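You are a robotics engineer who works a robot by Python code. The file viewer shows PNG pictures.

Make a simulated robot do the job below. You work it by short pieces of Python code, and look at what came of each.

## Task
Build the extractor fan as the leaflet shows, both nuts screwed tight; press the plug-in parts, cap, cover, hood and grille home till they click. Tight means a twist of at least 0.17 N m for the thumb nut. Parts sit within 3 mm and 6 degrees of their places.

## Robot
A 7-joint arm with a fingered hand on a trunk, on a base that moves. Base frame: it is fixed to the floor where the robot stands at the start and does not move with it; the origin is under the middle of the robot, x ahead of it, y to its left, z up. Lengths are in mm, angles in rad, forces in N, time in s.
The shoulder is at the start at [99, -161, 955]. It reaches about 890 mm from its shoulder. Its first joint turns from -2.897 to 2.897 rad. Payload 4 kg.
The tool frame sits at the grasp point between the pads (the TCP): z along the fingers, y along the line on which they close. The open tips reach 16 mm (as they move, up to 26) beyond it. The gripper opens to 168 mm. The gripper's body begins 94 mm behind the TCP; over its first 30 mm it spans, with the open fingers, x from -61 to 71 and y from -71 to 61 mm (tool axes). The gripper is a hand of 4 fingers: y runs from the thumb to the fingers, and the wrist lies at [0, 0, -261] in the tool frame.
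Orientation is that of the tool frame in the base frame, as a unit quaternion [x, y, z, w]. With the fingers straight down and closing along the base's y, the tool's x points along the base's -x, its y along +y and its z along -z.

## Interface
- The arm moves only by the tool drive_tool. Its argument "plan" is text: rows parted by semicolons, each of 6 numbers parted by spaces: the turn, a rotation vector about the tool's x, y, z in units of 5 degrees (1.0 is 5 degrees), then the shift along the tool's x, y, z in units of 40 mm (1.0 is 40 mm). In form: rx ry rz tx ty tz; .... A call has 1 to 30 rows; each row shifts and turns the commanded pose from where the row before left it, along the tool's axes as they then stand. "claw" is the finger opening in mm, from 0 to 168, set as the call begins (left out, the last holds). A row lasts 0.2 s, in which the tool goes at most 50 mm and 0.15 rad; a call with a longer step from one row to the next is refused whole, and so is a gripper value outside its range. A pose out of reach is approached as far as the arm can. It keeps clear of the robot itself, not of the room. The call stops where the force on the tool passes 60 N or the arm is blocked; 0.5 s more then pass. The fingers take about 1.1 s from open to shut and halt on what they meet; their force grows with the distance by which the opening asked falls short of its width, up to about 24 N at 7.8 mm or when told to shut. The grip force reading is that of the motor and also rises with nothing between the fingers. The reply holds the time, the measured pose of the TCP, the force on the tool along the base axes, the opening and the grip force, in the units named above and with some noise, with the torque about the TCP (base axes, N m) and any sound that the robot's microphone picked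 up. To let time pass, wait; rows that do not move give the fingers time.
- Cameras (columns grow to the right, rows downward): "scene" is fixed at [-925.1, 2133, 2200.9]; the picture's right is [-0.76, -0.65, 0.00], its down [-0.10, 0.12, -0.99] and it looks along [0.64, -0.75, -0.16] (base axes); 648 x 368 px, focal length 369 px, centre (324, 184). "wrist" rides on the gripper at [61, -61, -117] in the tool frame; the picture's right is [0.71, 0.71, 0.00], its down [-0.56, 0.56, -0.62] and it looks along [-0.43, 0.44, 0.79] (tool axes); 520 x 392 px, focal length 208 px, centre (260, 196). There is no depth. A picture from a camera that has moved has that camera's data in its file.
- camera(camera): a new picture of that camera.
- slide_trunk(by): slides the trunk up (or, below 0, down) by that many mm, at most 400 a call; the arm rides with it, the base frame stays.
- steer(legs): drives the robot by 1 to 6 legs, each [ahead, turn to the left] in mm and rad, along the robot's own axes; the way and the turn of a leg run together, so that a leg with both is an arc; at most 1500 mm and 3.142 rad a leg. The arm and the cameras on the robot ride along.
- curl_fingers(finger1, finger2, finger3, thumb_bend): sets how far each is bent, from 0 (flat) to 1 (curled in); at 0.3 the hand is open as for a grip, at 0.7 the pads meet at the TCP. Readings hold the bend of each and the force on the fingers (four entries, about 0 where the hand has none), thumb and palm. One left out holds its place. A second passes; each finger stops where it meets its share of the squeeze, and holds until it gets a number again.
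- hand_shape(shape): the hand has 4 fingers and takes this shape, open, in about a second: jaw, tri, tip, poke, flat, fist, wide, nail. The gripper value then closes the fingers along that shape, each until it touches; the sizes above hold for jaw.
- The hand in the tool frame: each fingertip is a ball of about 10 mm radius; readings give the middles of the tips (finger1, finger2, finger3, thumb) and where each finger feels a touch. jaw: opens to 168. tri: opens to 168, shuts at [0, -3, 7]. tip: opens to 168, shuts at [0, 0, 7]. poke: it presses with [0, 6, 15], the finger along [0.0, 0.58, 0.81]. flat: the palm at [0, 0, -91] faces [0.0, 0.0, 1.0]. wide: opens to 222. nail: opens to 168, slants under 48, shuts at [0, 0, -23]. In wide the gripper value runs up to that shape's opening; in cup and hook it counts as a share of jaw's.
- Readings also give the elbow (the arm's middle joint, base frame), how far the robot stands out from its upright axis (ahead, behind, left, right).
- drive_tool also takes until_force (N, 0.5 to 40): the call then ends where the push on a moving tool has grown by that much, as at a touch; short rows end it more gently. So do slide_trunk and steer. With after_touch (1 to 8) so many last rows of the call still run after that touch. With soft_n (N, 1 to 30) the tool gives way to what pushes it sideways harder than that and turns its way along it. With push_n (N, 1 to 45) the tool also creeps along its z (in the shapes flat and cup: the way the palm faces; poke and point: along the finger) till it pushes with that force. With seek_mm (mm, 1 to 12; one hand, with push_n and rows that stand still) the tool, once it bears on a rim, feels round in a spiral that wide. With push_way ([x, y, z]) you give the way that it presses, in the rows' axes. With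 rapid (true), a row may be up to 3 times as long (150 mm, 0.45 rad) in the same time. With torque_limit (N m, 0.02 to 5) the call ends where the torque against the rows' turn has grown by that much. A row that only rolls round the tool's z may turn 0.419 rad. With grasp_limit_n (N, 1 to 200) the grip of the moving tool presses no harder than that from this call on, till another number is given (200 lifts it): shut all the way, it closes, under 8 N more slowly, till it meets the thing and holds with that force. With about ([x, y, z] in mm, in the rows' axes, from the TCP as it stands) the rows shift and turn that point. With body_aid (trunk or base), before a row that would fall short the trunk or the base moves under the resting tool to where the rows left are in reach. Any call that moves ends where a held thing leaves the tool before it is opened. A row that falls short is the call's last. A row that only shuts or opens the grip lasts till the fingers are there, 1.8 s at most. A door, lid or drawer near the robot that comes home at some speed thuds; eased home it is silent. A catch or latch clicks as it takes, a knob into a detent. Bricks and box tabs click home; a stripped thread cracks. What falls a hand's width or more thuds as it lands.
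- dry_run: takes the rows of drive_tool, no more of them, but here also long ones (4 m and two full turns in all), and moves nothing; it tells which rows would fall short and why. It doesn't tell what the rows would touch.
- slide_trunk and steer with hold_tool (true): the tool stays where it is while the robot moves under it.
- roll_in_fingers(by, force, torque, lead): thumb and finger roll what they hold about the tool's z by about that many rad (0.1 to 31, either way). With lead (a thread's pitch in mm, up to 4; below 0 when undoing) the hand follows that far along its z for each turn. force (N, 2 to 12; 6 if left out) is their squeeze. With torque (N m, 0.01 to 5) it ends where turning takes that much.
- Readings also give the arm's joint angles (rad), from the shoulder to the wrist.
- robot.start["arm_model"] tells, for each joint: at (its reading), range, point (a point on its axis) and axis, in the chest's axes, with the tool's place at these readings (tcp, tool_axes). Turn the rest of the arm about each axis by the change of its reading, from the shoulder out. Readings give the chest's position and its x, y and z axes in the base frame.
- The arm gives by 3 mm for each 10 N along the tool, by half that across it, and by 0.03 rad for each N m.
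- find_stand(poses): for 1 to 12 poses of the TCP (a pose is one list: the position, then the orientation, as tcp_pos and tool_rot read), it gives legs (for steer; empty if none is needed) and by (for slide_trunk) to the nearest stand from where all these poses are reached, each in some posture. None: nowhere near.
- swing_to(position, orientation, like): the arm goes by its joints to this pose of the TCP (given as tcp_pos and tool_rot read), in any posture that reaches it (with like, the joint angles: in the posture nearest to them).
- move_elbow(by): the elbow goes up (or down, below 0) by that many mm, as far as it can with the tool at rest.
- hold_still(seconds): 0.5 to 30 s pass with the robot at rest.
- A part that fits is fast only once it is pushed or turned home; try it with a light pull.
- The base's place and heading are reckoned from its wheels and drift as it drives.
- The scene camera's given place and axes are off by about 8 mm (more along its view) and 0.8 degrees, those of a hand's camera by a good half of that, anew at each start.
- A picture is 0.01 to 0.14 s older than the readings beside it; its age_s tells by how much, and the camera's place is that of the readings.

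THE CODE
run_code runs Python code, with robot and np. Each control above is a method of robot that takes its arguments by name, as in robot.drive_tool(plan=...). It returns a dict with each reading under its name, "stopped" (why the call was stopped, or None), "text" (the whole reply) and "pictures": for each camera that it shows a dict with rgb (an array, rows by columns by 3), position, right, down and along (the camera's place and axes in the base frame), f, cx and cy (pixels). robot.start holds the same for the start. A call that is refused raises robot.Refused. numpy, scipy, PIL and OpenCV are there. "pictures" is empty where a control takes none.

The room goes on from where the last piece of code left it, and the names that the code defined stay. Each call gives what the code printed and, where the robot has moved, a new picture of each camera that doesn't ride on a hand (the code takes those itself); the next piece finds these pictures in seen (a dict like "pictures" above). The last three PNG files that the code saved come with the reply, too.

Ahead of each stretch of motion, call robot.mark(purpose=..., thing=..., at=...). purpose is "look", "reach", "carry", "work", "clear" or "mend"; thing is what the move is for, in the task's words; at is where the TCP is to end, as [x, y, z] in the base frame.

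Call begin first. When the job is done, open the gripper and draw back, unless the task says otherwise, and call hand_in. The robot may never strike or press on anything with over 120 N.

Request:
begin()

```text
The code runs in /workdir/runs/start0.
time_s: 0.0
tcp_pos: [314.1, -304.7, 1073.2]
tool_rot: [0.0, 1.0, 0.0, -0.001]
wrist_force: [0.0, -1.1, -0.2]
wrist_torque: [0.0, 0.01, 0.03]
opening: 168.0
grip_force: 0.0
shape: jaw
bend: [0.3, 0.3, 0.3, 0.3]
finger forces: [0.0, 0.0, 0.0, 0.0, 0.1, 0.0]
fingertips: [[93.0, 0.2, 7.3], [0.5, 93.2, 7.0], [-92.5, -0.5, 7.6], [-0.7, -93.4, 6.8]]
joint angles: [1.332, -0.621, -0.227, 1.799, -0.41, 1.569, -1.869]
elbow: [82.9, -147.9, 1300.9]
trunk travel left (down, up): [-518.0, 72.0]
robot x, y, heading: [-2.3, 1.9, -0.0]
stands out: [418.0, 255.0, 267.0, 410.0]
chest position: [0.7, -0.9, 1035.1]
chest axes: [[1.0, 0.0, 0.0], [0.0, 1.0, 0.0001], [0.0, -0.0001, 1.0]]
at 0 s; pictures: scene
```

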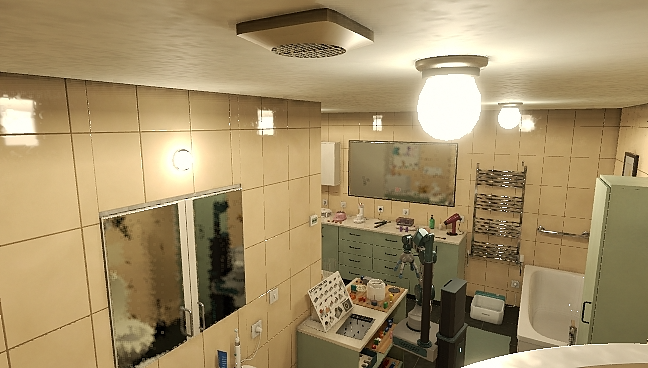

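```python
import numpy as np, json
from PIL import Image
print({k:v for k,v in robot.start.items() if k not in ('pictures','text')})
r=robot.camera(camera='wrist')
print(r['text'])
p=r['pictures']['wrist']
print({k:v for k,v in p.items() if k!='rgb'})
Image.fromarray(p['rgb']).resize((1040,784),Image.LANCZOS).save('w0.png')
r=robot.camera(camera='scene')
s=r['pictures']['scene']
print({k:v for k,v in s.items() if k!='rgb'})
Image.fromarray(s['rgb']).crop((280,200,500,368)).resize((1320,1008),Image.LANCZOS).save('s0.png')
```

```text
{'stopped': None, 'time_s': 0.0, 'tcp_pos': [314.1, -304.7, 1073.2], 'tool_rot': [0.0, 1.0, 0.0, -0.001], 'wrist_force': [0.0, -1.1, -0.2], 'wrist_torque': [0.0, 0.01, 0.03], 'opening': 168.0, 'grip_force': 0.0, 'shape': 'jaw', 'bend': [0.3, 0.3, 0.3, 0.3], 'finger forces': [0.0, 0.0, 0.0, 0.0, 0.1, 0.0], 'fingertips': [[93.0, 0.2, 7.3], [0.5, 93.2, 7.0], [-92.5, -0.5, 7.6], [-0.7, -93.4, 6.8]], 'joint angles': [1.332, -0.621, -0.227, 1.799, -0.41, 1.569, -1.869], 'elbow': [82.9, -147.9, 1300.9], 'trunk travel left (down, up)': [-518.0, 72.0], 'robot x, y, heading': [-2.3, 1.9, -0.0], 'stands out': [418.0, 255.0, 267.0, 410.0], 'chest position': [0.7, -0.9, 1035.1], 'chest axes': [[1.0, 0.0, 0.0], [0.0, 1.0, 0.0001], [0.0, -0.0001, 1.0]], 'arm_model': {'at': [1.33081, -0.62134, -0.22637, 1.79926, -0.41103, 1.5687, -1.86942], 'range': [[-2.86234, 2.86234], [-2.35619, 2.35619], [-1.46608, 2.05949], [0.03491, 2.56563], [-1.46608, 1.46608], [-2.00713, 2.00713], [-3.00197, 3.00197]], 'point': [[60.0, 0.0, -159.7], [99.5, -161.2, -79.7], [99.5, -161.2, 0.1], [81.4, -145.6, 263.7], [241.9, -283.5, 299.2], [313.5, -305.5, 299.1], [313.5, -305.5, 229.1]], 'axis': [[0.0, -0.0001, -1.0], [0.0, -0.0001, -1.0], [0.6515, 0.7587, -0.0001], [0.6515, 0.7587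, -0.0001], [-0.0016, 0.0013, -1.0], [0.2941, 0.9558, 0.0008], [0.0004, 0.0007, -1.0]], 'slides': [False, False, False, False, False, False, False], 'tcp': [313.6, -305.3, 38.3], 'tool_axes': [[-1.0, 0.0, -0.0004], [0.0, 1.0, 0.0007], [0.0004, 0.0007, -1.0]]}}
taken
{'position': array([ 251.2, -367.2, 1190. ]), 'right': array([-7.073e-01,  7.069e-01,  1.000e-04]), 'down': array([0.5574, 0.5576, 0.6152]), 'along': array([ 0.4348,  0.4352, -0.7884]), 'f': 208.0, 'cx': 260.0, 'cy': 196.0, 'age_s': 0.118}
{'position': array([-925.1, 2133. , 2200.9]), 'right': array([-0.7583, -0.6519,  0.    ]), 'down': array([-0.1018,  0.1184, -0.9877]), 'along': array([ 0.6439, -0.749 , -0.1561]), 'f': 368.9, 'cx': 324.0, 'cy': 184.0, 'age_s': 0.104}
at 0 s; pictures: w0.png, s0.png
```

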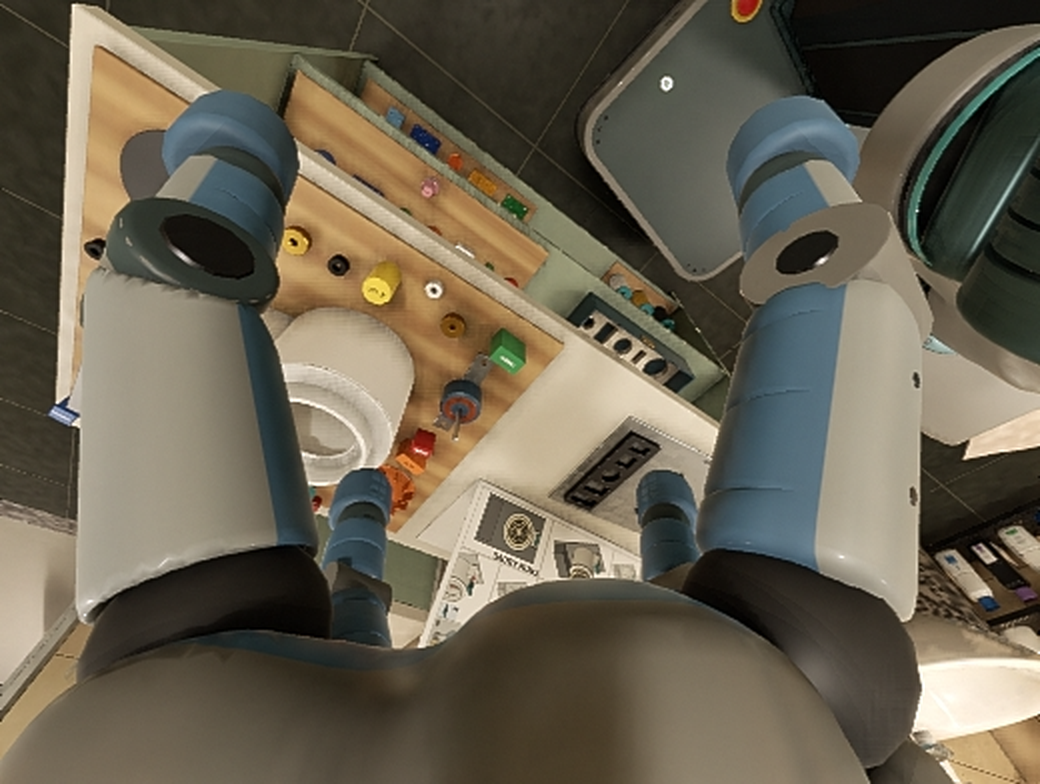

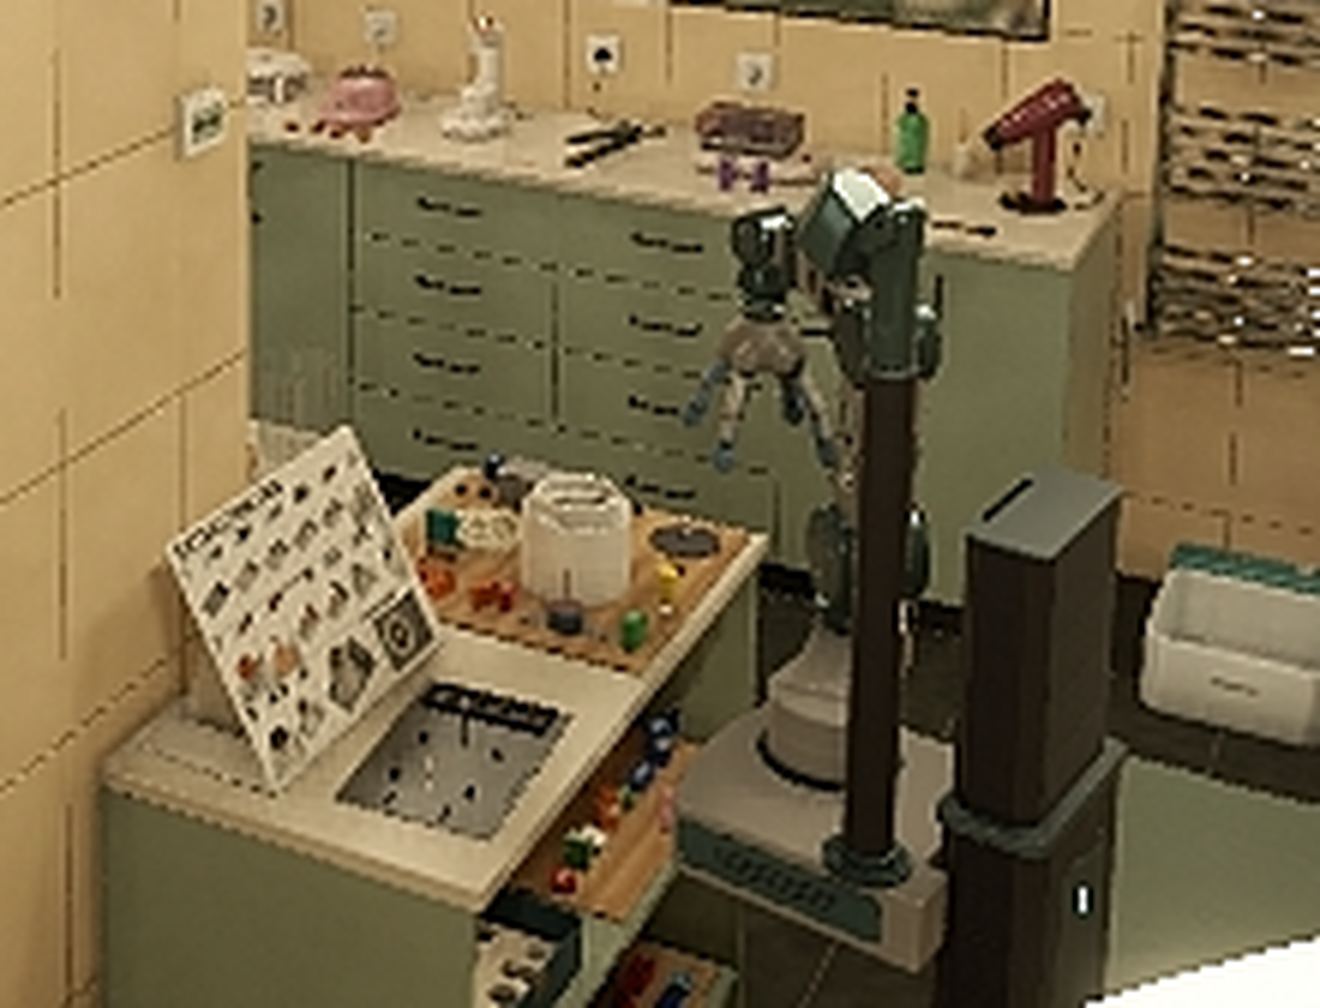

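```python
from scipy.spatial.transform import Rotation as Rot
import cv2
def ray(p,u,v):
    d=p['along']+p['right']*(u-p['cx'])/p['f']+p['down']*(v-p['cy'])/p['f']
    return np.array(p['position'],float),d/np.linalg.norm(d)
def tri(*obs):
    A=np.zeros((3,3));b=np.zeros(3);rs=[]
    for p,u,v in obs:
        o,d=ray(p,u,v);M=np.eye(3)-np.outer(d,d);A+=M;b+=M@o;rs.append((o,M))
    x=np.linalg.solve(A,b)
    return x.round(1),[round(float(np.linalg.norm(M@(x-o))),1) for o,M in rs]
def onz(p,u,v,z):
    o,d=ray(p,u,v);return (o+d*(z-o[2])/d[2]).round(1)
def proj(p,x):
    d=np.array(x,float)-p['position'];z=d@p['along']
    return np.array([p['cx']+p['f']*(d@p['right'])/z,p['cy']+p['f']*(d@p['down'])/z])
W0=p;S0=s
sc=lambda u,v:(S0,280+u/6,200+v/6)
print(tri((W0,282.5,172.5),sc(635,675)))
print(tri((W0,47.5,22.5),sc(755,535)))
print('green',tri((W0,254,176),sc(635,628)))
print('yellow',tri((W0,190,142),sc(667,577)))
print('leaf BR',tri((W0,241,240),sc(443,640)))
print('motor',tri((W0,230,200),sc(565,617)))
```

```text
(array([ 404.2, -153.2,  796.6]), [17.3, 17.3])
(array([ 466.6, -579.8,  817.8]), [16.4, 16.4])
green (array([ 439.8, -206.2,  827.5]), [15.6, 15.6])
yellow (array([ 470.1, -342.9,  835.2]), [19.0, 19.0])
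leaf BR (array([644.3, -64. , 793.9]), [15.9, 15.9])
motor (array([ 538.1, -193. ,  812.2]), [16.9, 16.9])
at 0 s; pictures: none, as the robot has not moved
```

```python
for n,uv in dict(BR=(443,640),BL=(270,790),pl1=(432,685),pl2=(577,712),pl3=(490,840),pl4=(337,797),tc1=(480,900),tc2=(105,765),tc3=(768,535),tc4=(455,465)).items():
    print(n,onz(*sc(*uv),800))
for n,uv in dict(BR=(482,480),pl1=(550,497),pl2=(632,415),b1=(565,345),b2=(95,45),t=(75,5),b3=(400,530)).items():
    print(n,onz(W0,uv[0]/2,uv[1]/2,800))
for uv,y in (((347,427),-64),((168,550),290)):
    o,d=ray(*sc(*uv));
    for y in (y-40,y,y+40):print(o+d*(y-o[1])/d[1])
```

```text
BR [661.4 -71.1 800. ]
BL [601.9 346.2 800. ]
pl1 [603.   32.2 800. ]
pl2 [429.3 -30.6 800. ]
pl3 [352.9 264.  800. ]
pl4 [534.5 307.4 800. ]
tc1 [297.4 361.7 800. ]
tc2 [782.9 431.8 800. ]
tc3 [ 490.3 -631.5  800. ]
tc4 [ 979.8 -539.1  800. ]
BR [616.9 -77.7 800. ]
pl1 [574.3  19.  800. ]
pl2 [393.5 -27.9 800. ]
b1 [ 385.4 -163.2  800. ]
b2 [ 458.7 -592.5  800. ]
t [ 444.  -607.9  800. ]
b3 [801.  -89.4 800. ]
[ 849.60187898 -104.         1032.14502767]
[ 817.86827363  -64.         1053.04364139]
[ 786.13466828  -24.         1073.94225511]
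[850.62383058 250.         981.45443036]
[ 812.90266583  290.         1007.35874411]
[ 775.18150108  330.         1033.26305786]
at 0 s; pictures: none, as the robot has not moved
```

```python
from scipy.spatial.transform import Slerp
ST={'r':robot.start}
def upd(r):
    if 'tcp_pos' in r: ST['r']=r
    return r
def cur():
    r=ST['r'];return np.array(r['tcp_pos'],float),Rot.from_quat(r['tool_rot'])
RD=Rot.from_quat([0,1,0,0])
def down(yaw,tilt=0,tdir=0):
    # yaw deg about base z from the start orientation; tilt deg of fingers toward azimuth tdir
    R=Rot.from_euler('z',yaw,degrees=True)*RD
    if tilt:
        a=np.radians(tdir);ax=np.array([np.sin(a),-np.cos(a),0])
        R=Rot.from_rotvec(ax*np.radians(tilt))*R
    return R
def rows_from(poses,start=None):
    p,R=start or cur();out=[]
    for q,Q in poses:
        t=R.inv().apply(q-p)/40;rv=np.degrees((R.inv()*Q).as_rotvec())/5
        out.append(' '.join('%.4f'%x for x in (*rv,*t)));p,R=q,Q
    return out
def interp(wps,step=40,astep=0.13,start=None):
    p,R=start or cur();out=[]
    for w in wps:
        q=np.array(w[0],float);Q=w[1] if len(w)>1 and w[1] is not None else R
        st=w[2] if len(w)>2 else step
        rv=(R.inv()*Q).as_rotvec()
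        n=max(1,int(np.ceil(max(np.linalg.norm(q-p)/st,np.linalg.norm(rv)/astep)-1e-6)))
        for i in range(1,n+1):
            out.append((p+(q-p)*i/n,R*Rot.from_rotvec(rv*i/n)))
        p,R=q,Q
    return out
def brief(r):
    ks=['stopped','time_s','tcp_pos','tool_rot','wrist_force','wrist_torque','opening','grip_force','finger forces']
    print({k:r.get(k) for k in ks if k in r})
    ex=[l for l in r['text'].split('\n') if not any(l.startswith(k) for k in ks+['shape','bend','fingertips','joint','elbow','trunk','robot x','stands','chest'])]
    if ex: print('  >>',' | '.join(ex))
def dry(wps,**k):
    rows=rows_from(interp(wps,**k))
    if len(rows)>30: rows=rows_from(interp(wps,step=120,astep=.4))
    r=robot.dry_run(plan=';'.join(rows));print(len(rows),r['text']);return r
def go(wps,step=40,astep=0.13,still=0,**k):
    rows=rows_from(interp(wps,step,astep))+['0 0 0 0 0 0']*still
    while rows:
        r=upd(robot.drive_tool(plan=';'.join(rows[:30]),**k));rows=rows[30:]
        if r['stopped']:break
    brief(r);return r
PICS={}
def snap(name,scale=2,rot=False,save=True):
    r=robot.camera(camera='wrist');p=r['pictures']['wrist'];PICS[name]=p
    im=Image.fromarray(p['rgb'])
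    im.save('/tmp/'+name+'_raw.bmp')
    if rot: im=im.rotate(180)
    if save: im.resize((520*scale,392*scale),Image.LANCZOS).save(name+'.png')
    return p
CAMT=np.array([61,-61,-117.])
def tcp_for_cam(c,R): return np.array(c,float)-R.apply(CAMT)
n=np.array([-0.81,-0.14,0.57]);C=np.array([670,143,920.])
R1=down(-35.4,28,9.6)
P1=tcp_for_cam(C+n*300,R1);print(P1,R1.apply([0,0,1]),R1.apply([-.43,.44,.79]))
dry([(P1,R1)])
```

```text
[ 556.2615533   122.86295526 1028.19504776] [ 0.4628971   0.07829318 -0.88294759] [ 0.90007714  0.15940815 -0.40871772]
13 every row is in reach
fingertips at the last pose, as now bent (base frame): [[491.0, 178.0, 992.0], [605.0, 197.0, 1054.0], [627.0, 67.0, 1053.0], [513.0, 48.0, 991.0]]
at 0 s; pictures: scene
```

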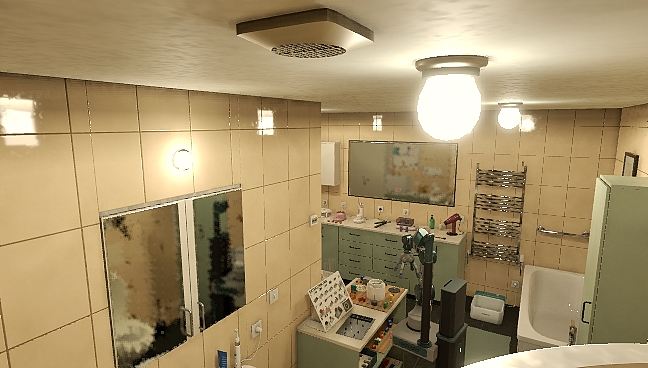

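```python
robot.mark(purpose='look',thing='leaflet',at=P1.round().tolist())
r=go([(P1,R1)])
p=snap('leaf1',3,True)
```

```text
{'stopped': None, 'time_s': 3.2, 'tcp_pos': [557.2, 123.0, 1029.0], 'tool_rot': [0.298, 0.923, 0.112, 0.216], 'wrist_force': [-0.5, -0.5, -0.1], 'wrist_torque': [0.01, -0.01, 0.01], 'opening': 168.0, 'grip_force': 0.1, 'finger forces': [0.1, 0.0, 0.0, 0.0, 0.1, 0.0]}
at 3 s; pictures: scene, leaf1.png
```

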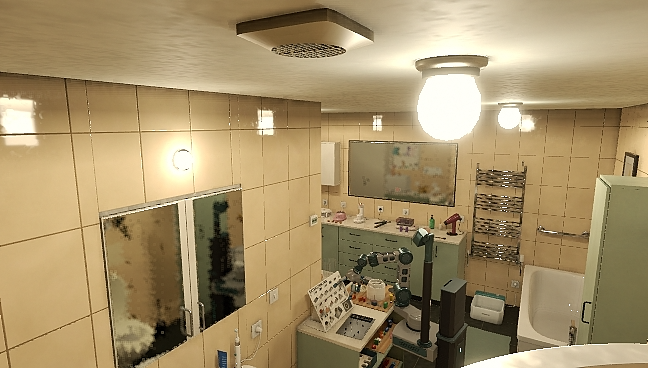

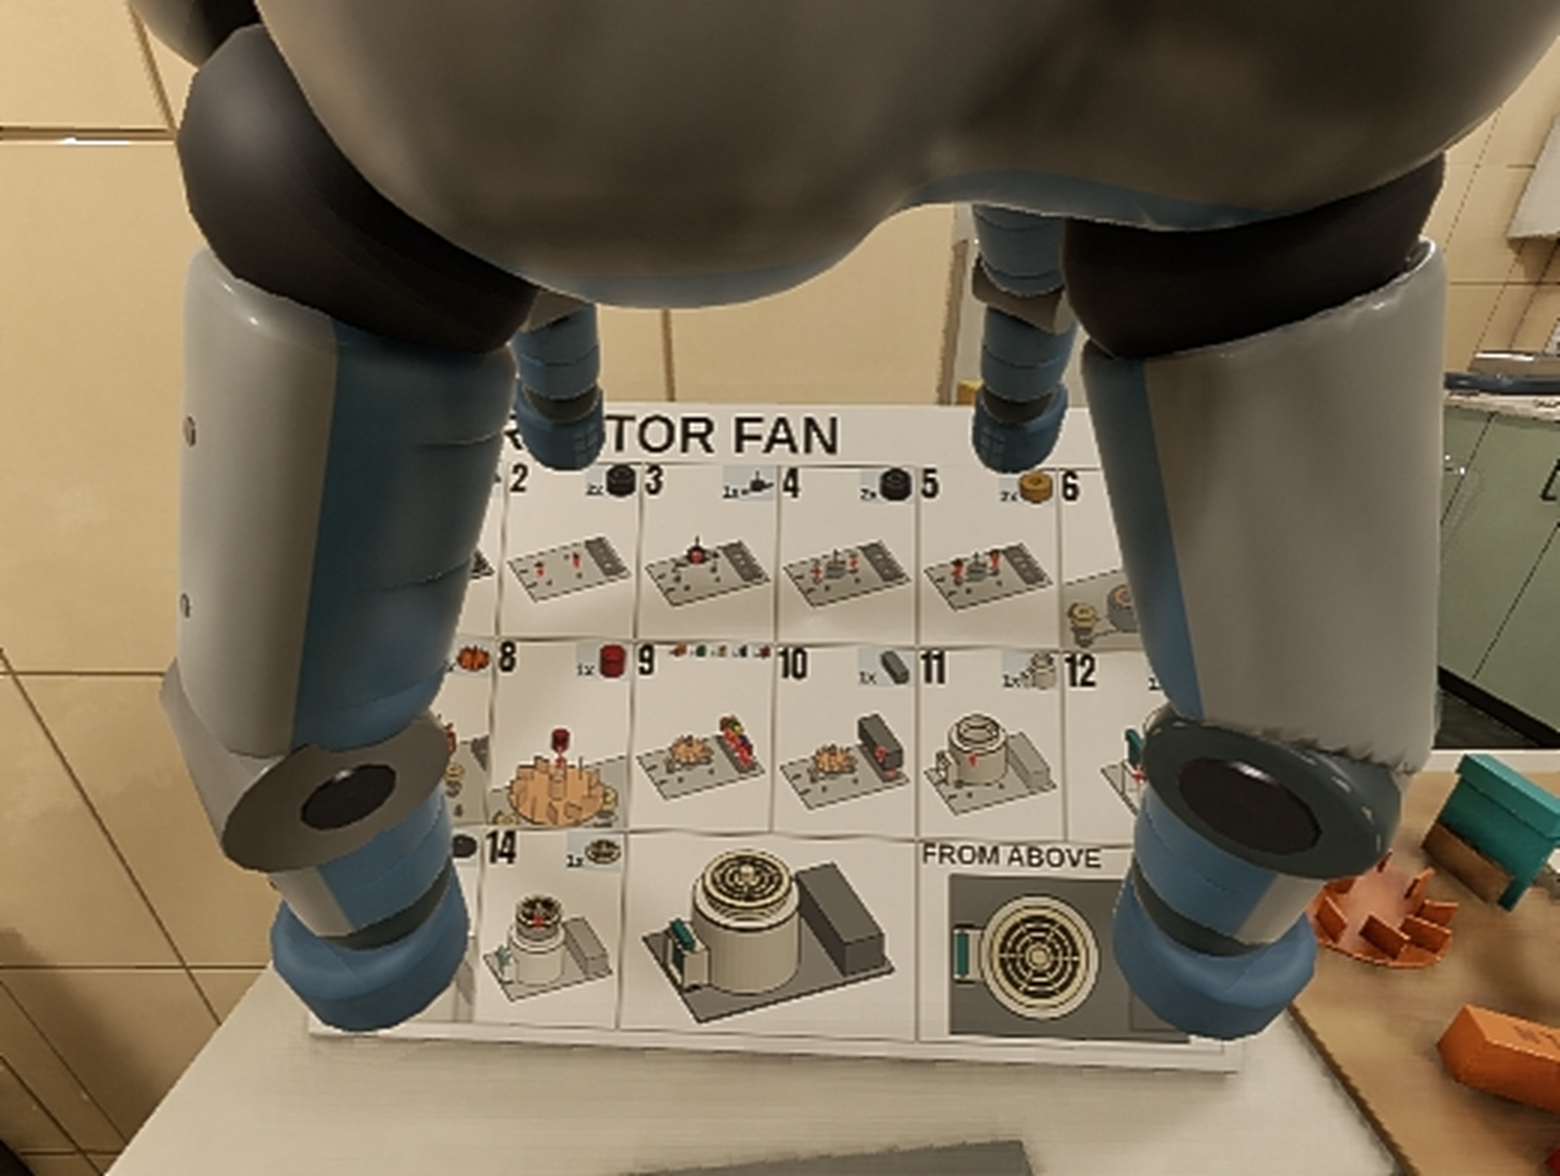

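```python
L1=PICS['leaf1']
lf=lambda x,y,s=3:(L1,520-x/s,392-y/s)
print('BR',tri((W0,241,240),lf(1238,1072)))
print('from above centre',tri((W0,261,266),lf(1040,957)))
print('plate corner',tri((W0,275,248.5),lf(1022,1141)))
print('orange block',tri((W0,205,230),lf(1500,1050)))
print(onz(*lf(1238,1072),800),onz(*lf(308,1032),800))
# homography from grid lines
from scipy.optimize import least_squares
pts={(1,0):(505,463),(2,0):(643,464),(3,0):(781,466),(4,0):(920,466),(5,0):(1059,468),(2,1):(634,638),(3,1):(775,642),(4,1):(918,645),(5,1):(1062,649),(1,2):(483,828),(2,2):(626,831),(3,2):(771,834),(4,2):(918,838),(2,3):(617,1028),(4,3):(918,1040)}
def sheet(x):
    R=Rot.from_euler('ZY',[x[3],x[4]]);return x[:3],R.apply([0,-1,0]),R.apply([0,0,-1]),R.apply([-1,0,0])
BRp=onz(*lf(1238,1072),800)
def res(x):
    o,a,b,n=sheet(x);out=[]
    for (i,j),uv in pts.items():
        out+=list(proj(L1,o+a*i*x[5]+b*j*x[6])-np.array(lf(*uv)[1:]))
    out.append((BRp-o)@n-0)
    return out
f=least_squares(res,[750,340,1030,0.16,0.6,67,87]);print(f.x,np.abs(f.fun).max());print(sheet(f.x))
SH=f.x
im=Image.fromarray(L1['rgb']).rotate(180).crop((140,140,400,350)).resize((1560,1260),Image.BICUBIC);im.save('c.png')
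```

```text
BR (array([623.6, -70.5, 789.4]), [2.4, 2.4])
from above centre (array([630.7,  17.8, 832.1]), [1.0, 1.0])
plate corner (array([580.7,  28.2, 790.4]), [1.3, 1.3])
orange block (array([ 643.4, -178.1,  805.2]), [4.7, 4.7])
[614.  -63.3 800. ] [565.1 337.  800. ]
[6.93366217e+02 3.44344306e+02 1.02658638e+03 1.21894452e-01
 5.15365247e-01 6.54759873e+01 8.44653020e+01] 1.1039390641308557
(array([ 693.36621727,  344.34430599, 1026.58637838]), array([ 1.21592819e-01, -9.92580065e-01, -3.46944695e-18]), array([-0.48919575, -0.05992735, -0.87011277]), array([-0.86365659, -0.10579946,  0.49285269]))
at 3 s; pictures: c.png
```

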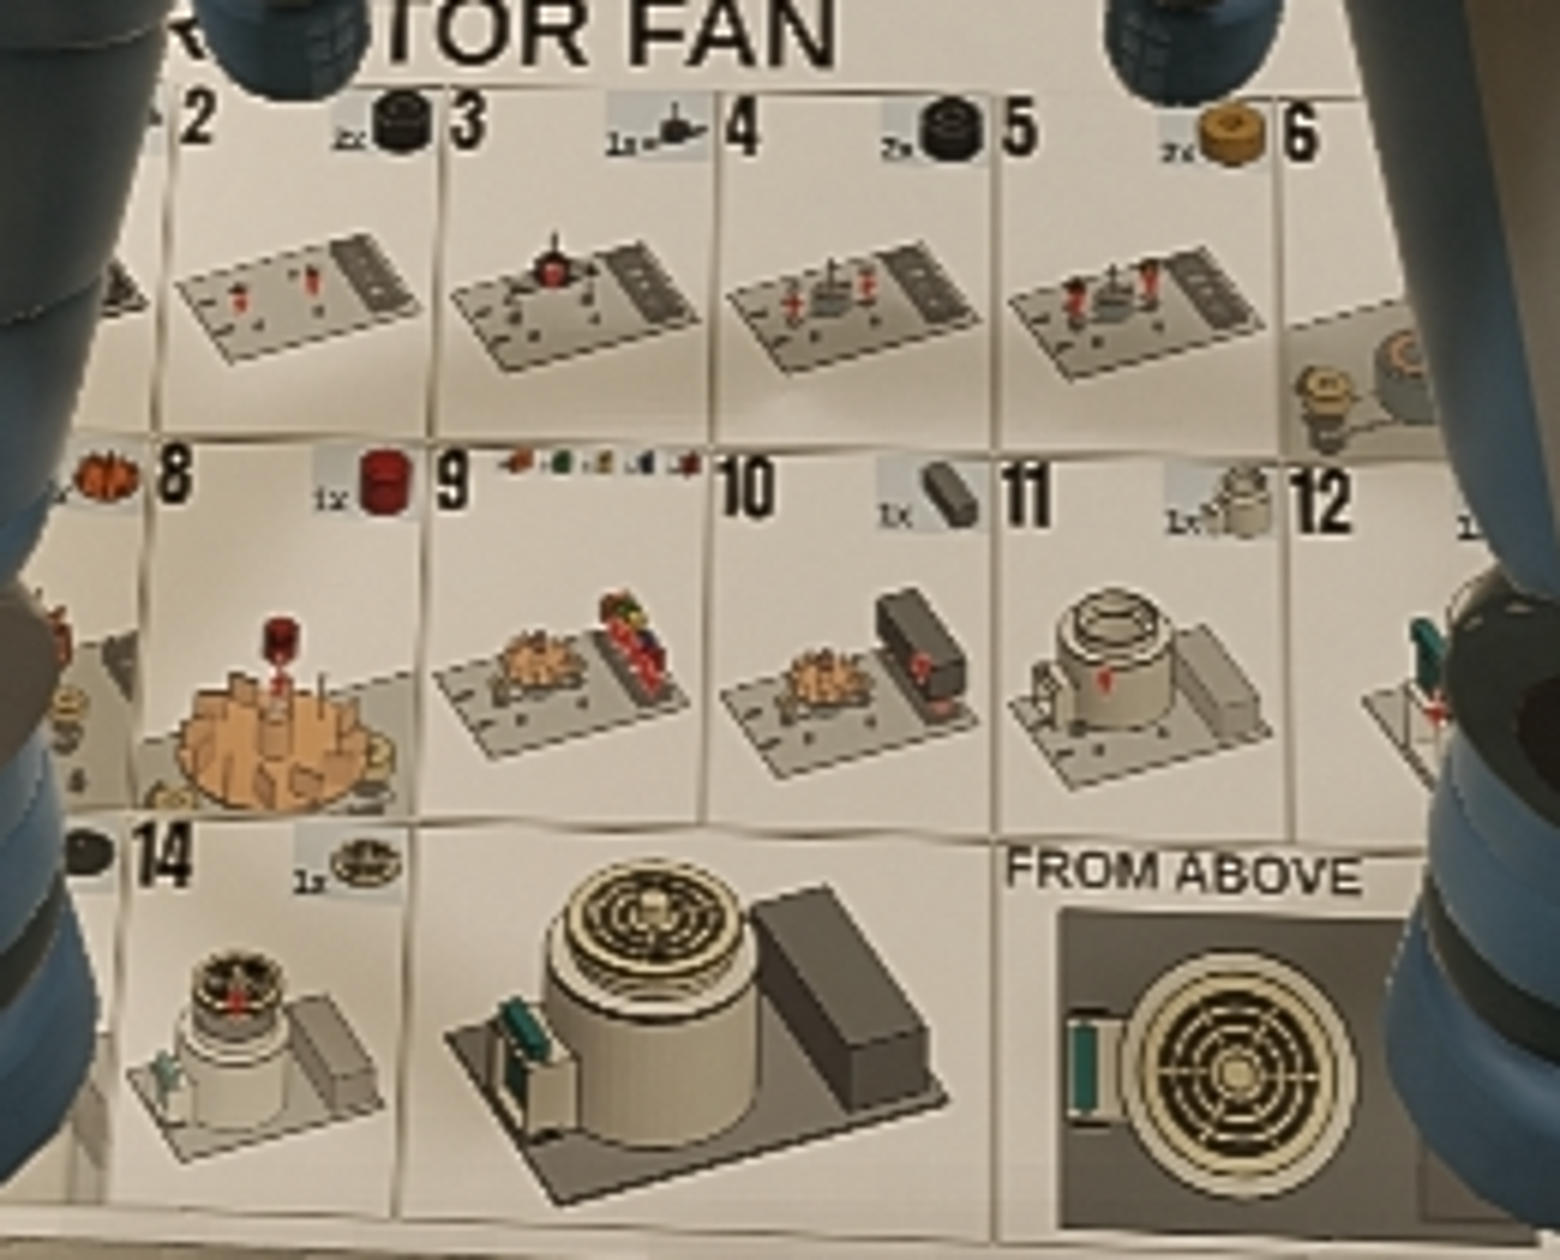

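```python
o,a,b,n=sheet(SH)
R2=down(-38,58,7)
def leafpose(i,j,d=143):
    return tcp_for_cam(o+a*i*SH[5]+b*j*SH[6]+n*d,R2)
P2=leafpose(1.2,2.2);P3=leafpose(2.7,1.6);P4=leafpose(5,1.8)
print(P2,P3,P4,R2.apply([0,0,1])@n)
dry([(P2,R2),(P3,R2),(P4,R2)])
for P in (P2,P3,P4):
    print([round((P+R2.apply(t)-o)@n) for t in ([121,0,-12],[0,121,-12],[-121,0,-12],[0,-121,-12])])
```

```text
[632.3687241  257.75414946 946.53480414] [669.10287917 163.30597882 990.63140677] [679.1501085   12.81625518 975.93253923] -0.9990695809677452
12 every row is in reach
fingertips at the last pose, as now bent (base frame): [[641.0, 74.0, 916.0], [711.0, 83.0, 1028.0], [727.0, -47.0, 1028.0], [658.0, -56.0, 916.0]]
[38, 31, 31, 38]
[38, 31, 31, 38]
[38, 31, 31, 38]
at 3 s; pictures: scene
```

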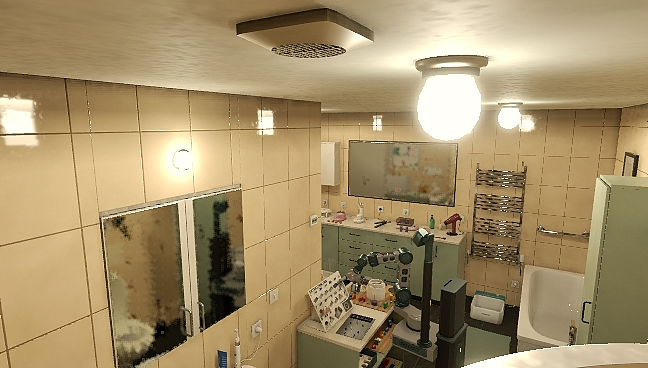

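```python
robot.mark(purpose='look',thing='leaflet',at=P2.round().tolist())
r=upd(robot.hand_shape(shape='wide'));print(r['fingertips'],r['opening'])
r=go([(P2,R2)])
def multi(name,k=6):
    ps=[robot.camera(camera='wrist')['pictures']['wrist'] for _ in range(k)]
    p=dict(ps[-1]);p['rgb']=np.mean([q['rgb'].astype(float) for q in ps],0).round().astype(np.uint8)
    for key in ('position','right','down','along'):p[key]=np.mean([q[key] for q in ps],0)
    PICS[name]=p;return p
def warp(p,o,a,b,w,h,ppm,fn=None):
    X,Y=np.meshgrid((np.arange(int(w*ppm))+.5)/ppm,(np.arange(int(h*ppm))+.5)/ppm)
    P=np.array(o,float)+X[...,None]*np.array(a)+Y[...,None]*np.array(b)-p['position']
    z=P@p['along'];z=np.where(z>1,z,1e-3)
    u=p['cx']+p['f']*(P@p['right'])/z-.5;v=p['cy']+p['f']*(P@p['down'])/z-.5
    im=cv2.remap(p['rgb'],u.astype('f4'),v.astype('f4'),cv2.INTER_LANCZOS4)
    if fn:Image.fromarray(im).save(fn)
    return im
p=multi('leaf2',3)
Image.fromarray(p['rgb']).rotate(180).resize((1560,1176),Image.LANCZOS).save('a.png')
warp(p,o-n*10-a*15-b*10,a,b,190,250,5.5,'b.png');
```

```text
[[121.5, -0.1, -10.4], [0.4, 121.8, -11.4], [-120.8, -0.4, -10.7], [0.2, -121.4, -10.6]] 221.9
{'stopped': None, 'time_s': 5.6, 'tcp_pos': [629.8, 257.6, 947.7], 'tool_rot': [0.284, 0.829, 0.212, 0.432], 'wrist_force': [-0.5, 0.0, -0.3], 'wrist_torque': [-0.01, -0.05, 0.04], 'opening': 220.7, 'grip_force': 0.1, 'finger forces': [0.0, 0.0, 0.0, 0.0, 0.1, 0.0]}
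at 6 s; pictures: scene, a.png, b.png
```

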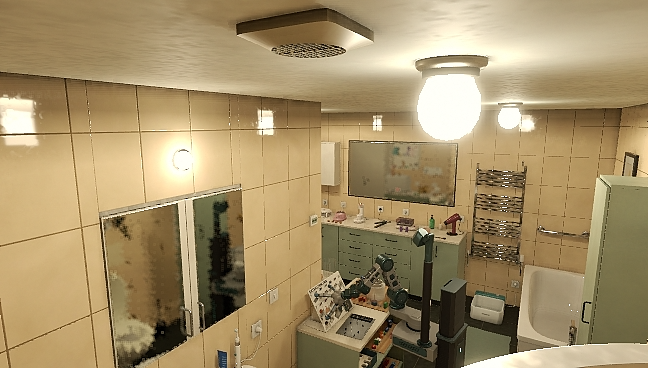

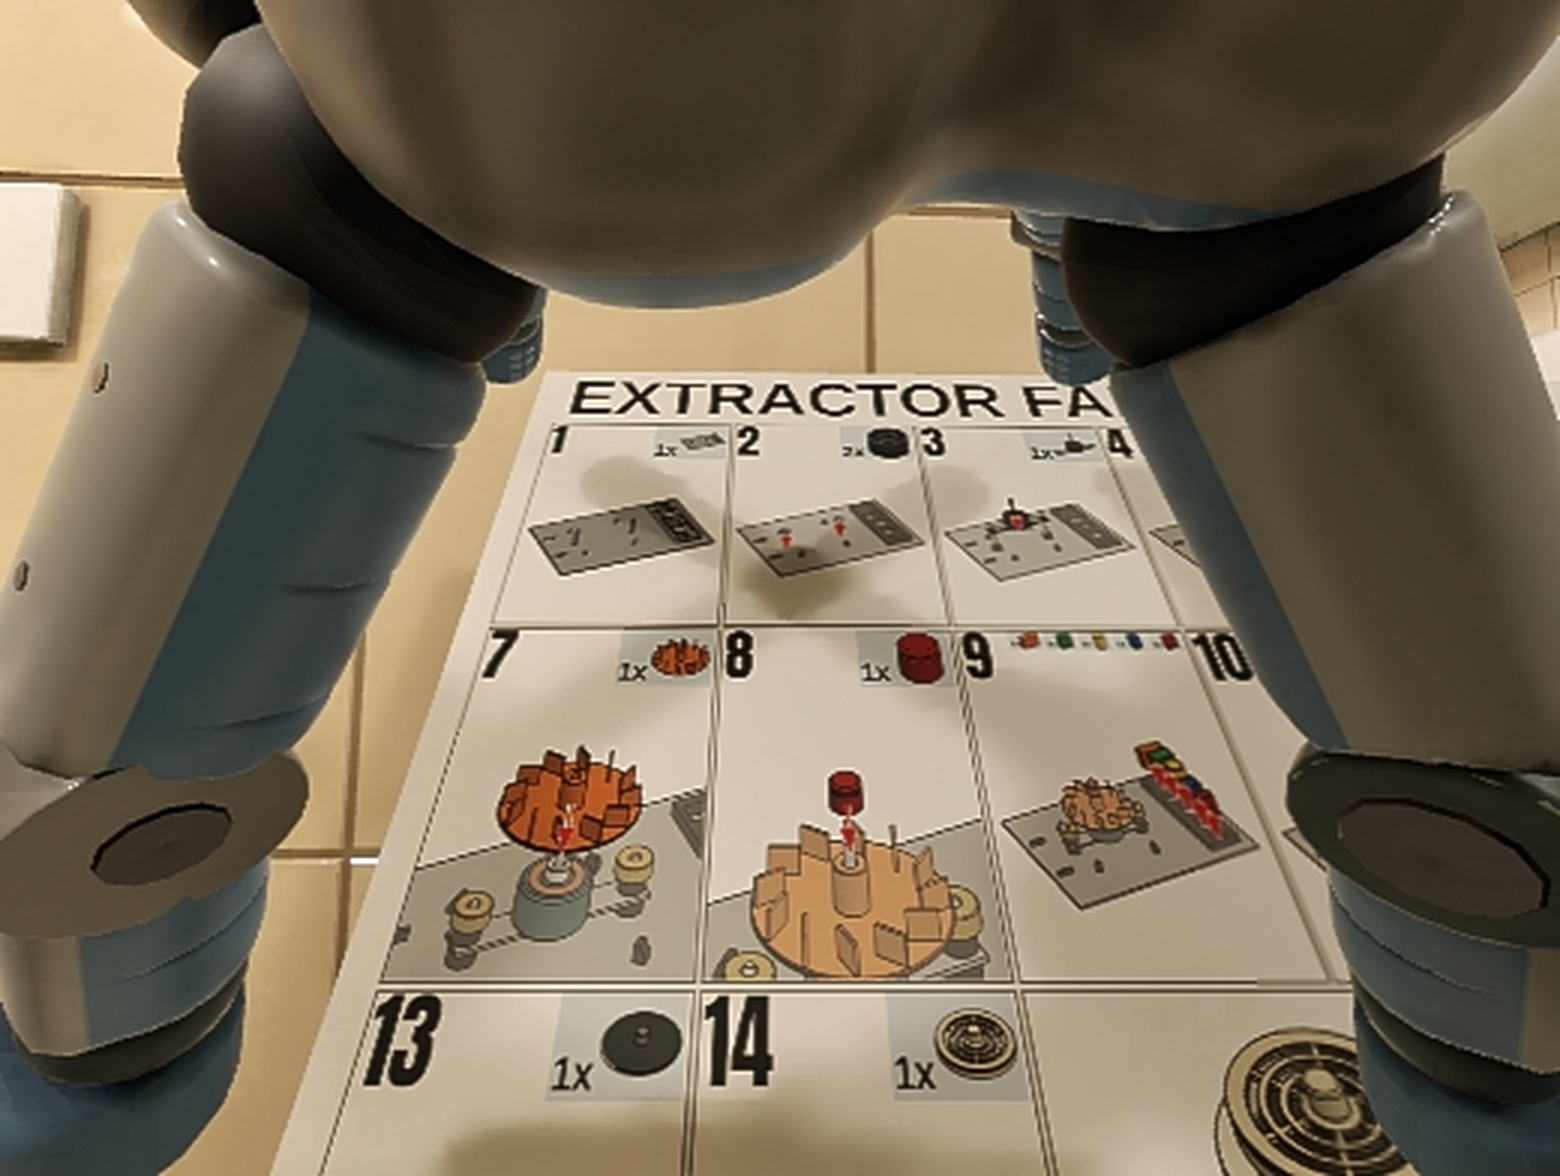

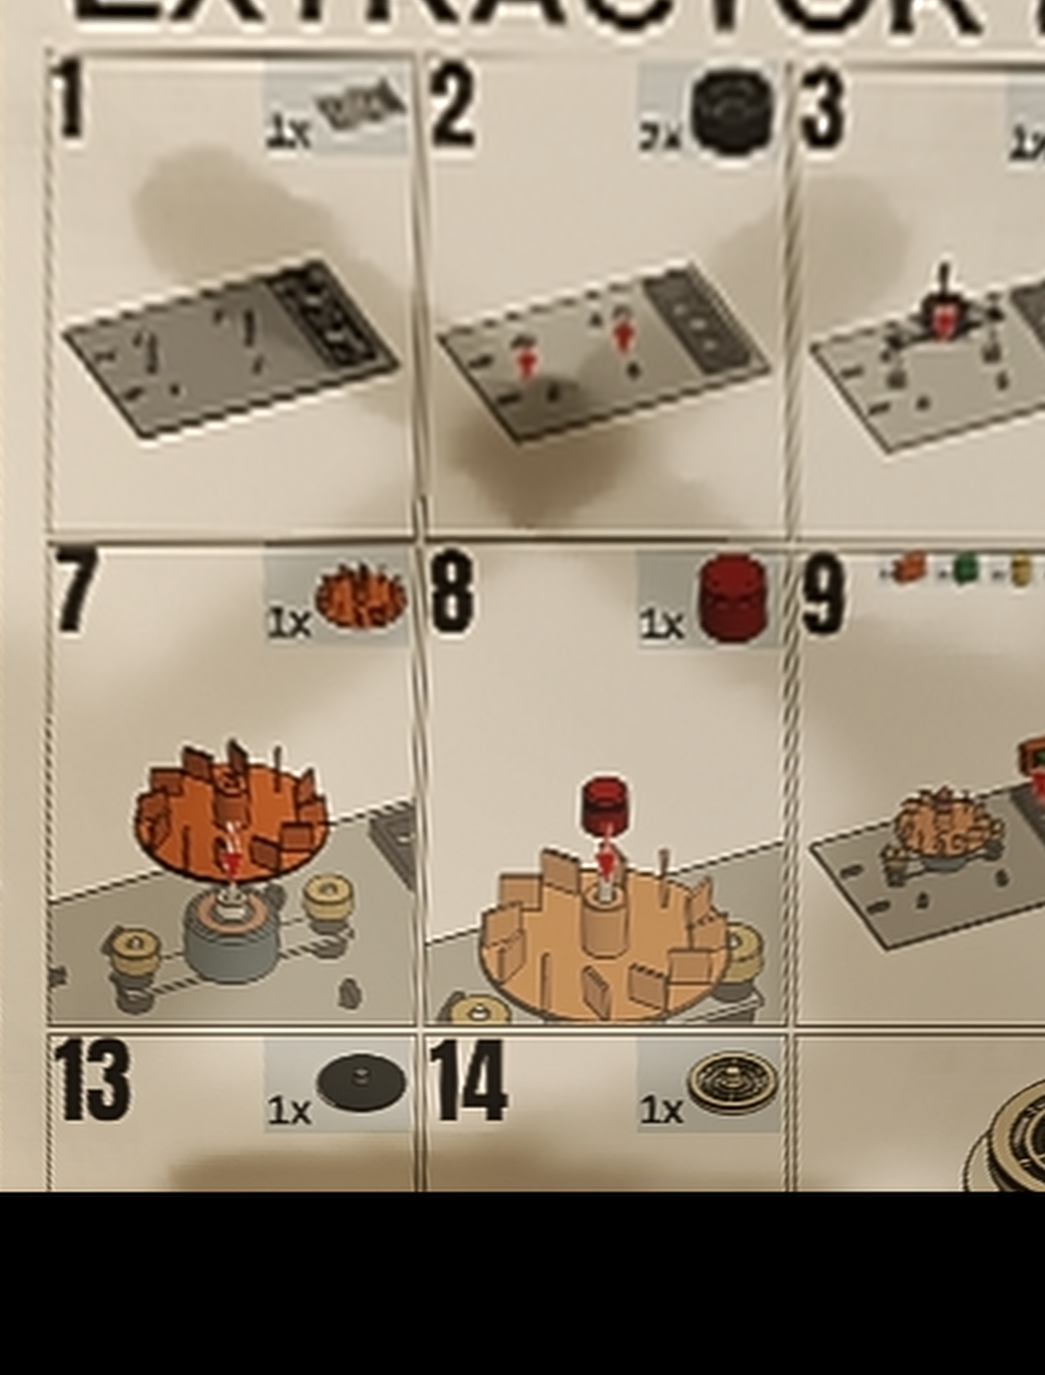

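```python
P3=leafpose(2.8,1.55,138)
robot.mark(purpose='look',thing='leaflet',at=P3.round().tolist())
r=go([(P3,R2)])
p=multi('leaf3',3)
warp(p,o-n*10+a*110-b*5,a,b,160,170,8,'a.png');
P4=leafpose(5.1,1.85,138)
robot.mark(purpose='look',thing='leaflet',at=P4.round().tolist())
r=go([(P4,R2)])
p=multi('leaf4',3)
warp(p,o-n*10+a*255-b*5,a,b,160,190,7,'b.png');
```

```text
{'stopped': None, 'time_s': 6.6, 'tcp_pos': [676.0, 158.4, 992.8], 'tool_rot': [0.283, 0.827, 0.214, 0.436], 'wrist_force': [1.1, 1.0, 0.4], 'wrist_torque': [-0.01, -0.01, -0.05], 'opening': 220.7, 'grip_force': 0.0, 'finger forces': [0.0, 0.1, 0.0, 0.0, 0.0, 0.1]}
{'stopped': None, 'time_s': 7.8, 'tcp_pos': [681.9, 6.8, 968.2], 'tool_rot': [0.285, 0.825, 0.212, 0.439], 'wrist_force': [-0.1, 0.9, -0.6], 'wrist_torque': [-0.01, 0.06, -0.03], 'opening': 220.7, 'grip_force': 0.1, 'finger forces': [0.1, 0.1, 0.1, 0.1, 0.1, 0.0]}
at 8 s; pictures: scene, a.png, b.png
```

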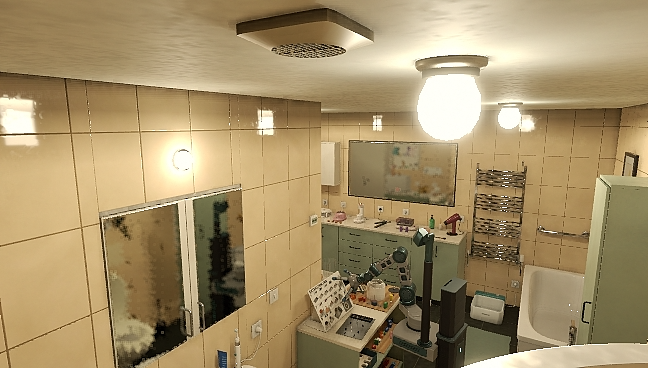

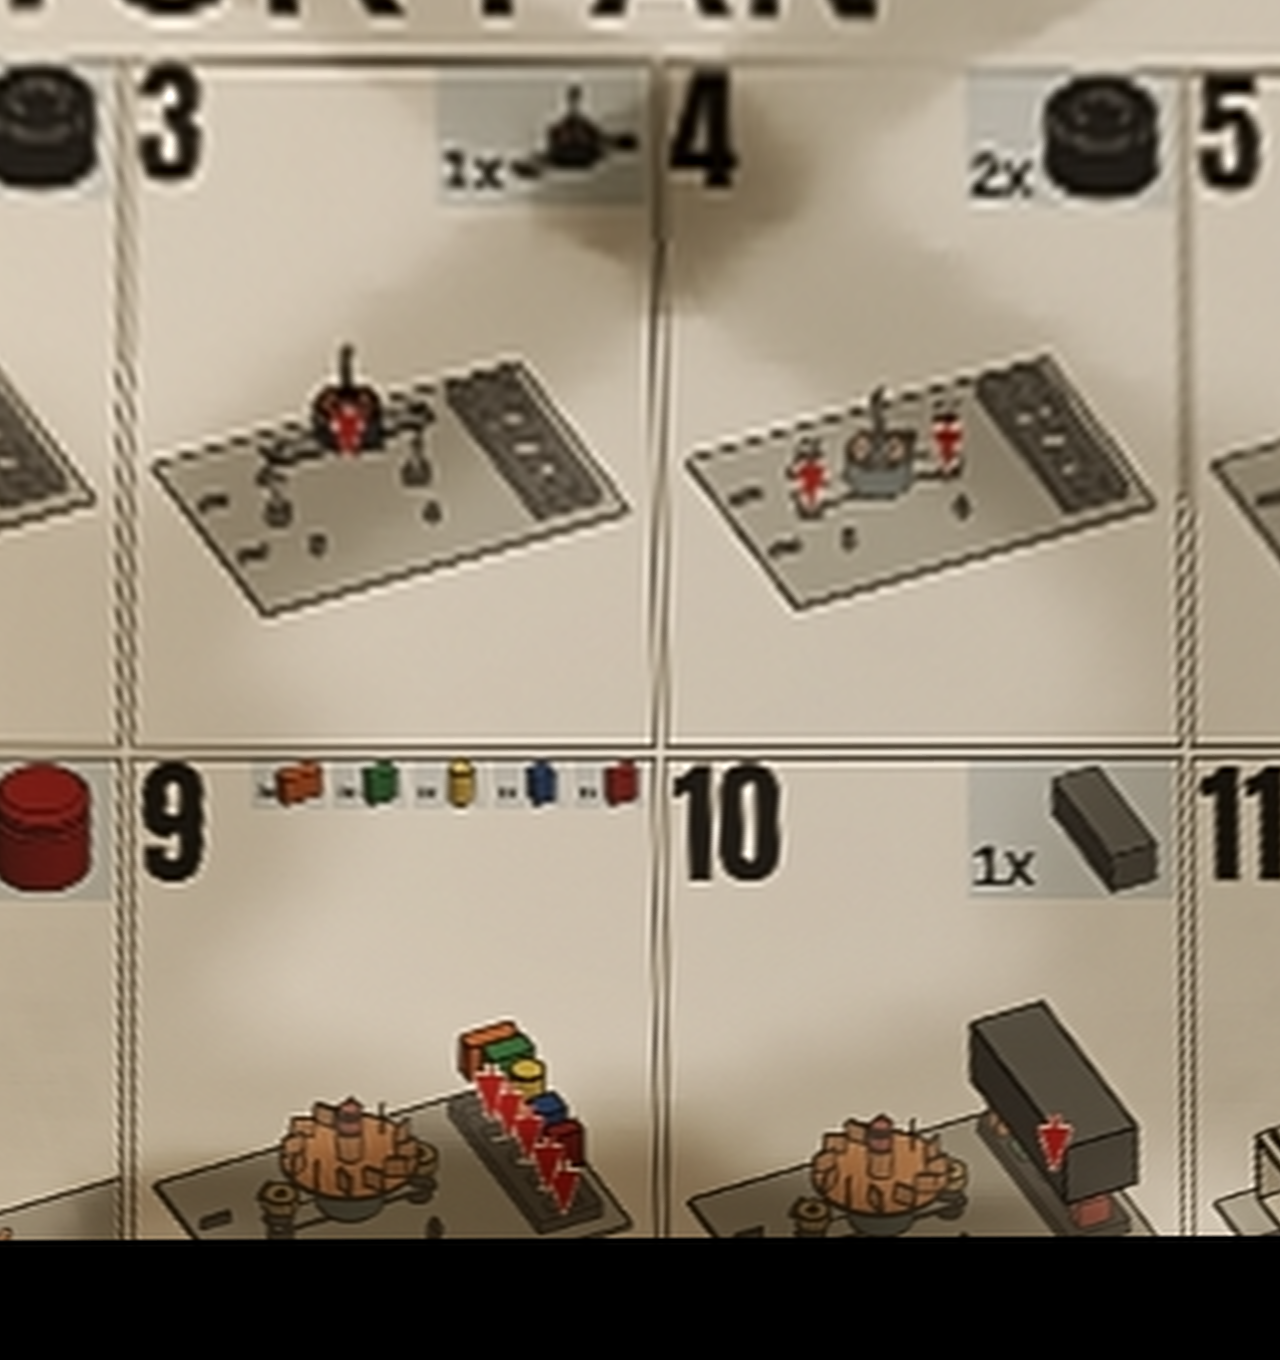

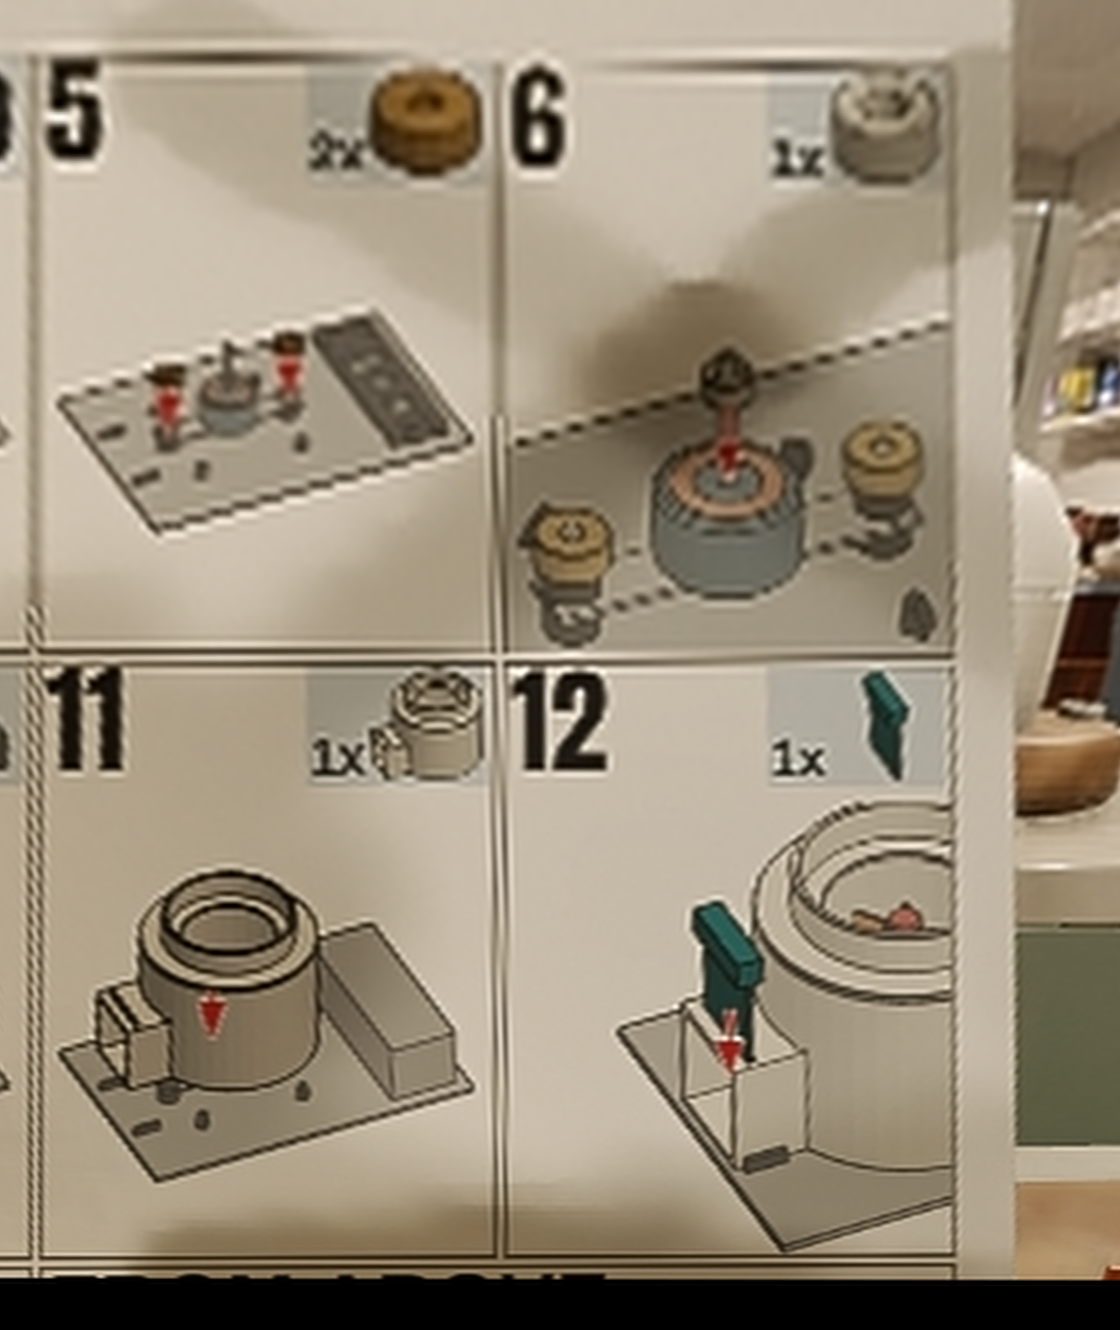

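```python
RA=down(-36)
PA=np.array([478,105,900.])
robot.mark(purpose='look',thing='base plate',at=PA.tolist())
r=go([((560,50,950),down(-37,30,7)),(PA,RA)])
p=multi('plate1',4)
Image.fromarray(p['rgb']).rotate(180).resize((1560,1176),Image.LANCZOS).save('a.png')
def top(p,x0,x1,y0,y1,z,ppm,fn=None,grid=20):
    # picture: up=+x, left=+y
    im=warp(p,(x1,y1,z),(0,-1,0),(-1,0,0),y1-y0,x1-x0,ppm).copy()
    if grid:
        for x in range(int(np.ceil(x0/grid))*grid,int(x1)+1,grid):
            v=int((x1-x)*ppm);cv2.line(im,(0,v),(12,v),(0,255,255),1);cv2.putText(im,str(x),(14,v+4),0,.4,(0,255,255),1)
        for y in range(int(np.ceil(y0/grid))*grid,int(y1)+1,grid):
            u=int((y1-y)*ppm);cv2.line(im,(u,0),(u,12),(0,255,255),1);cv2.putText(im,str(y),(u-12,24),0,.4,(0,255,255),1)
    if fn:Image.fromarray(im).save(fn)
    return im
top(p,340,620,-70,320,793,3.5,'b.png');print(r['joint angles'])
```

```text
{'stopped': None, 'time_s': 10.1, 'tcp_pos': [478.3, 105.3, 901.1], 'tool_rot': [0.311, 0.95, 0.0, -0.002], 'wrist_force': [0.0, -1.0, 0.1], 'wrist_torque': [-0.04, 0.01, 0.01], 'opening': 220.7, 'grip_force': 0.0, 'finger forces': [0.0, 0.0, 0.0, 0.0, 0.0, 0.0]}
[0.412, -0.981, 0.091, 2.073, -0.003, 0.981, -0.367]
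at 10 s; pictures: scene, a.png, b.png
```

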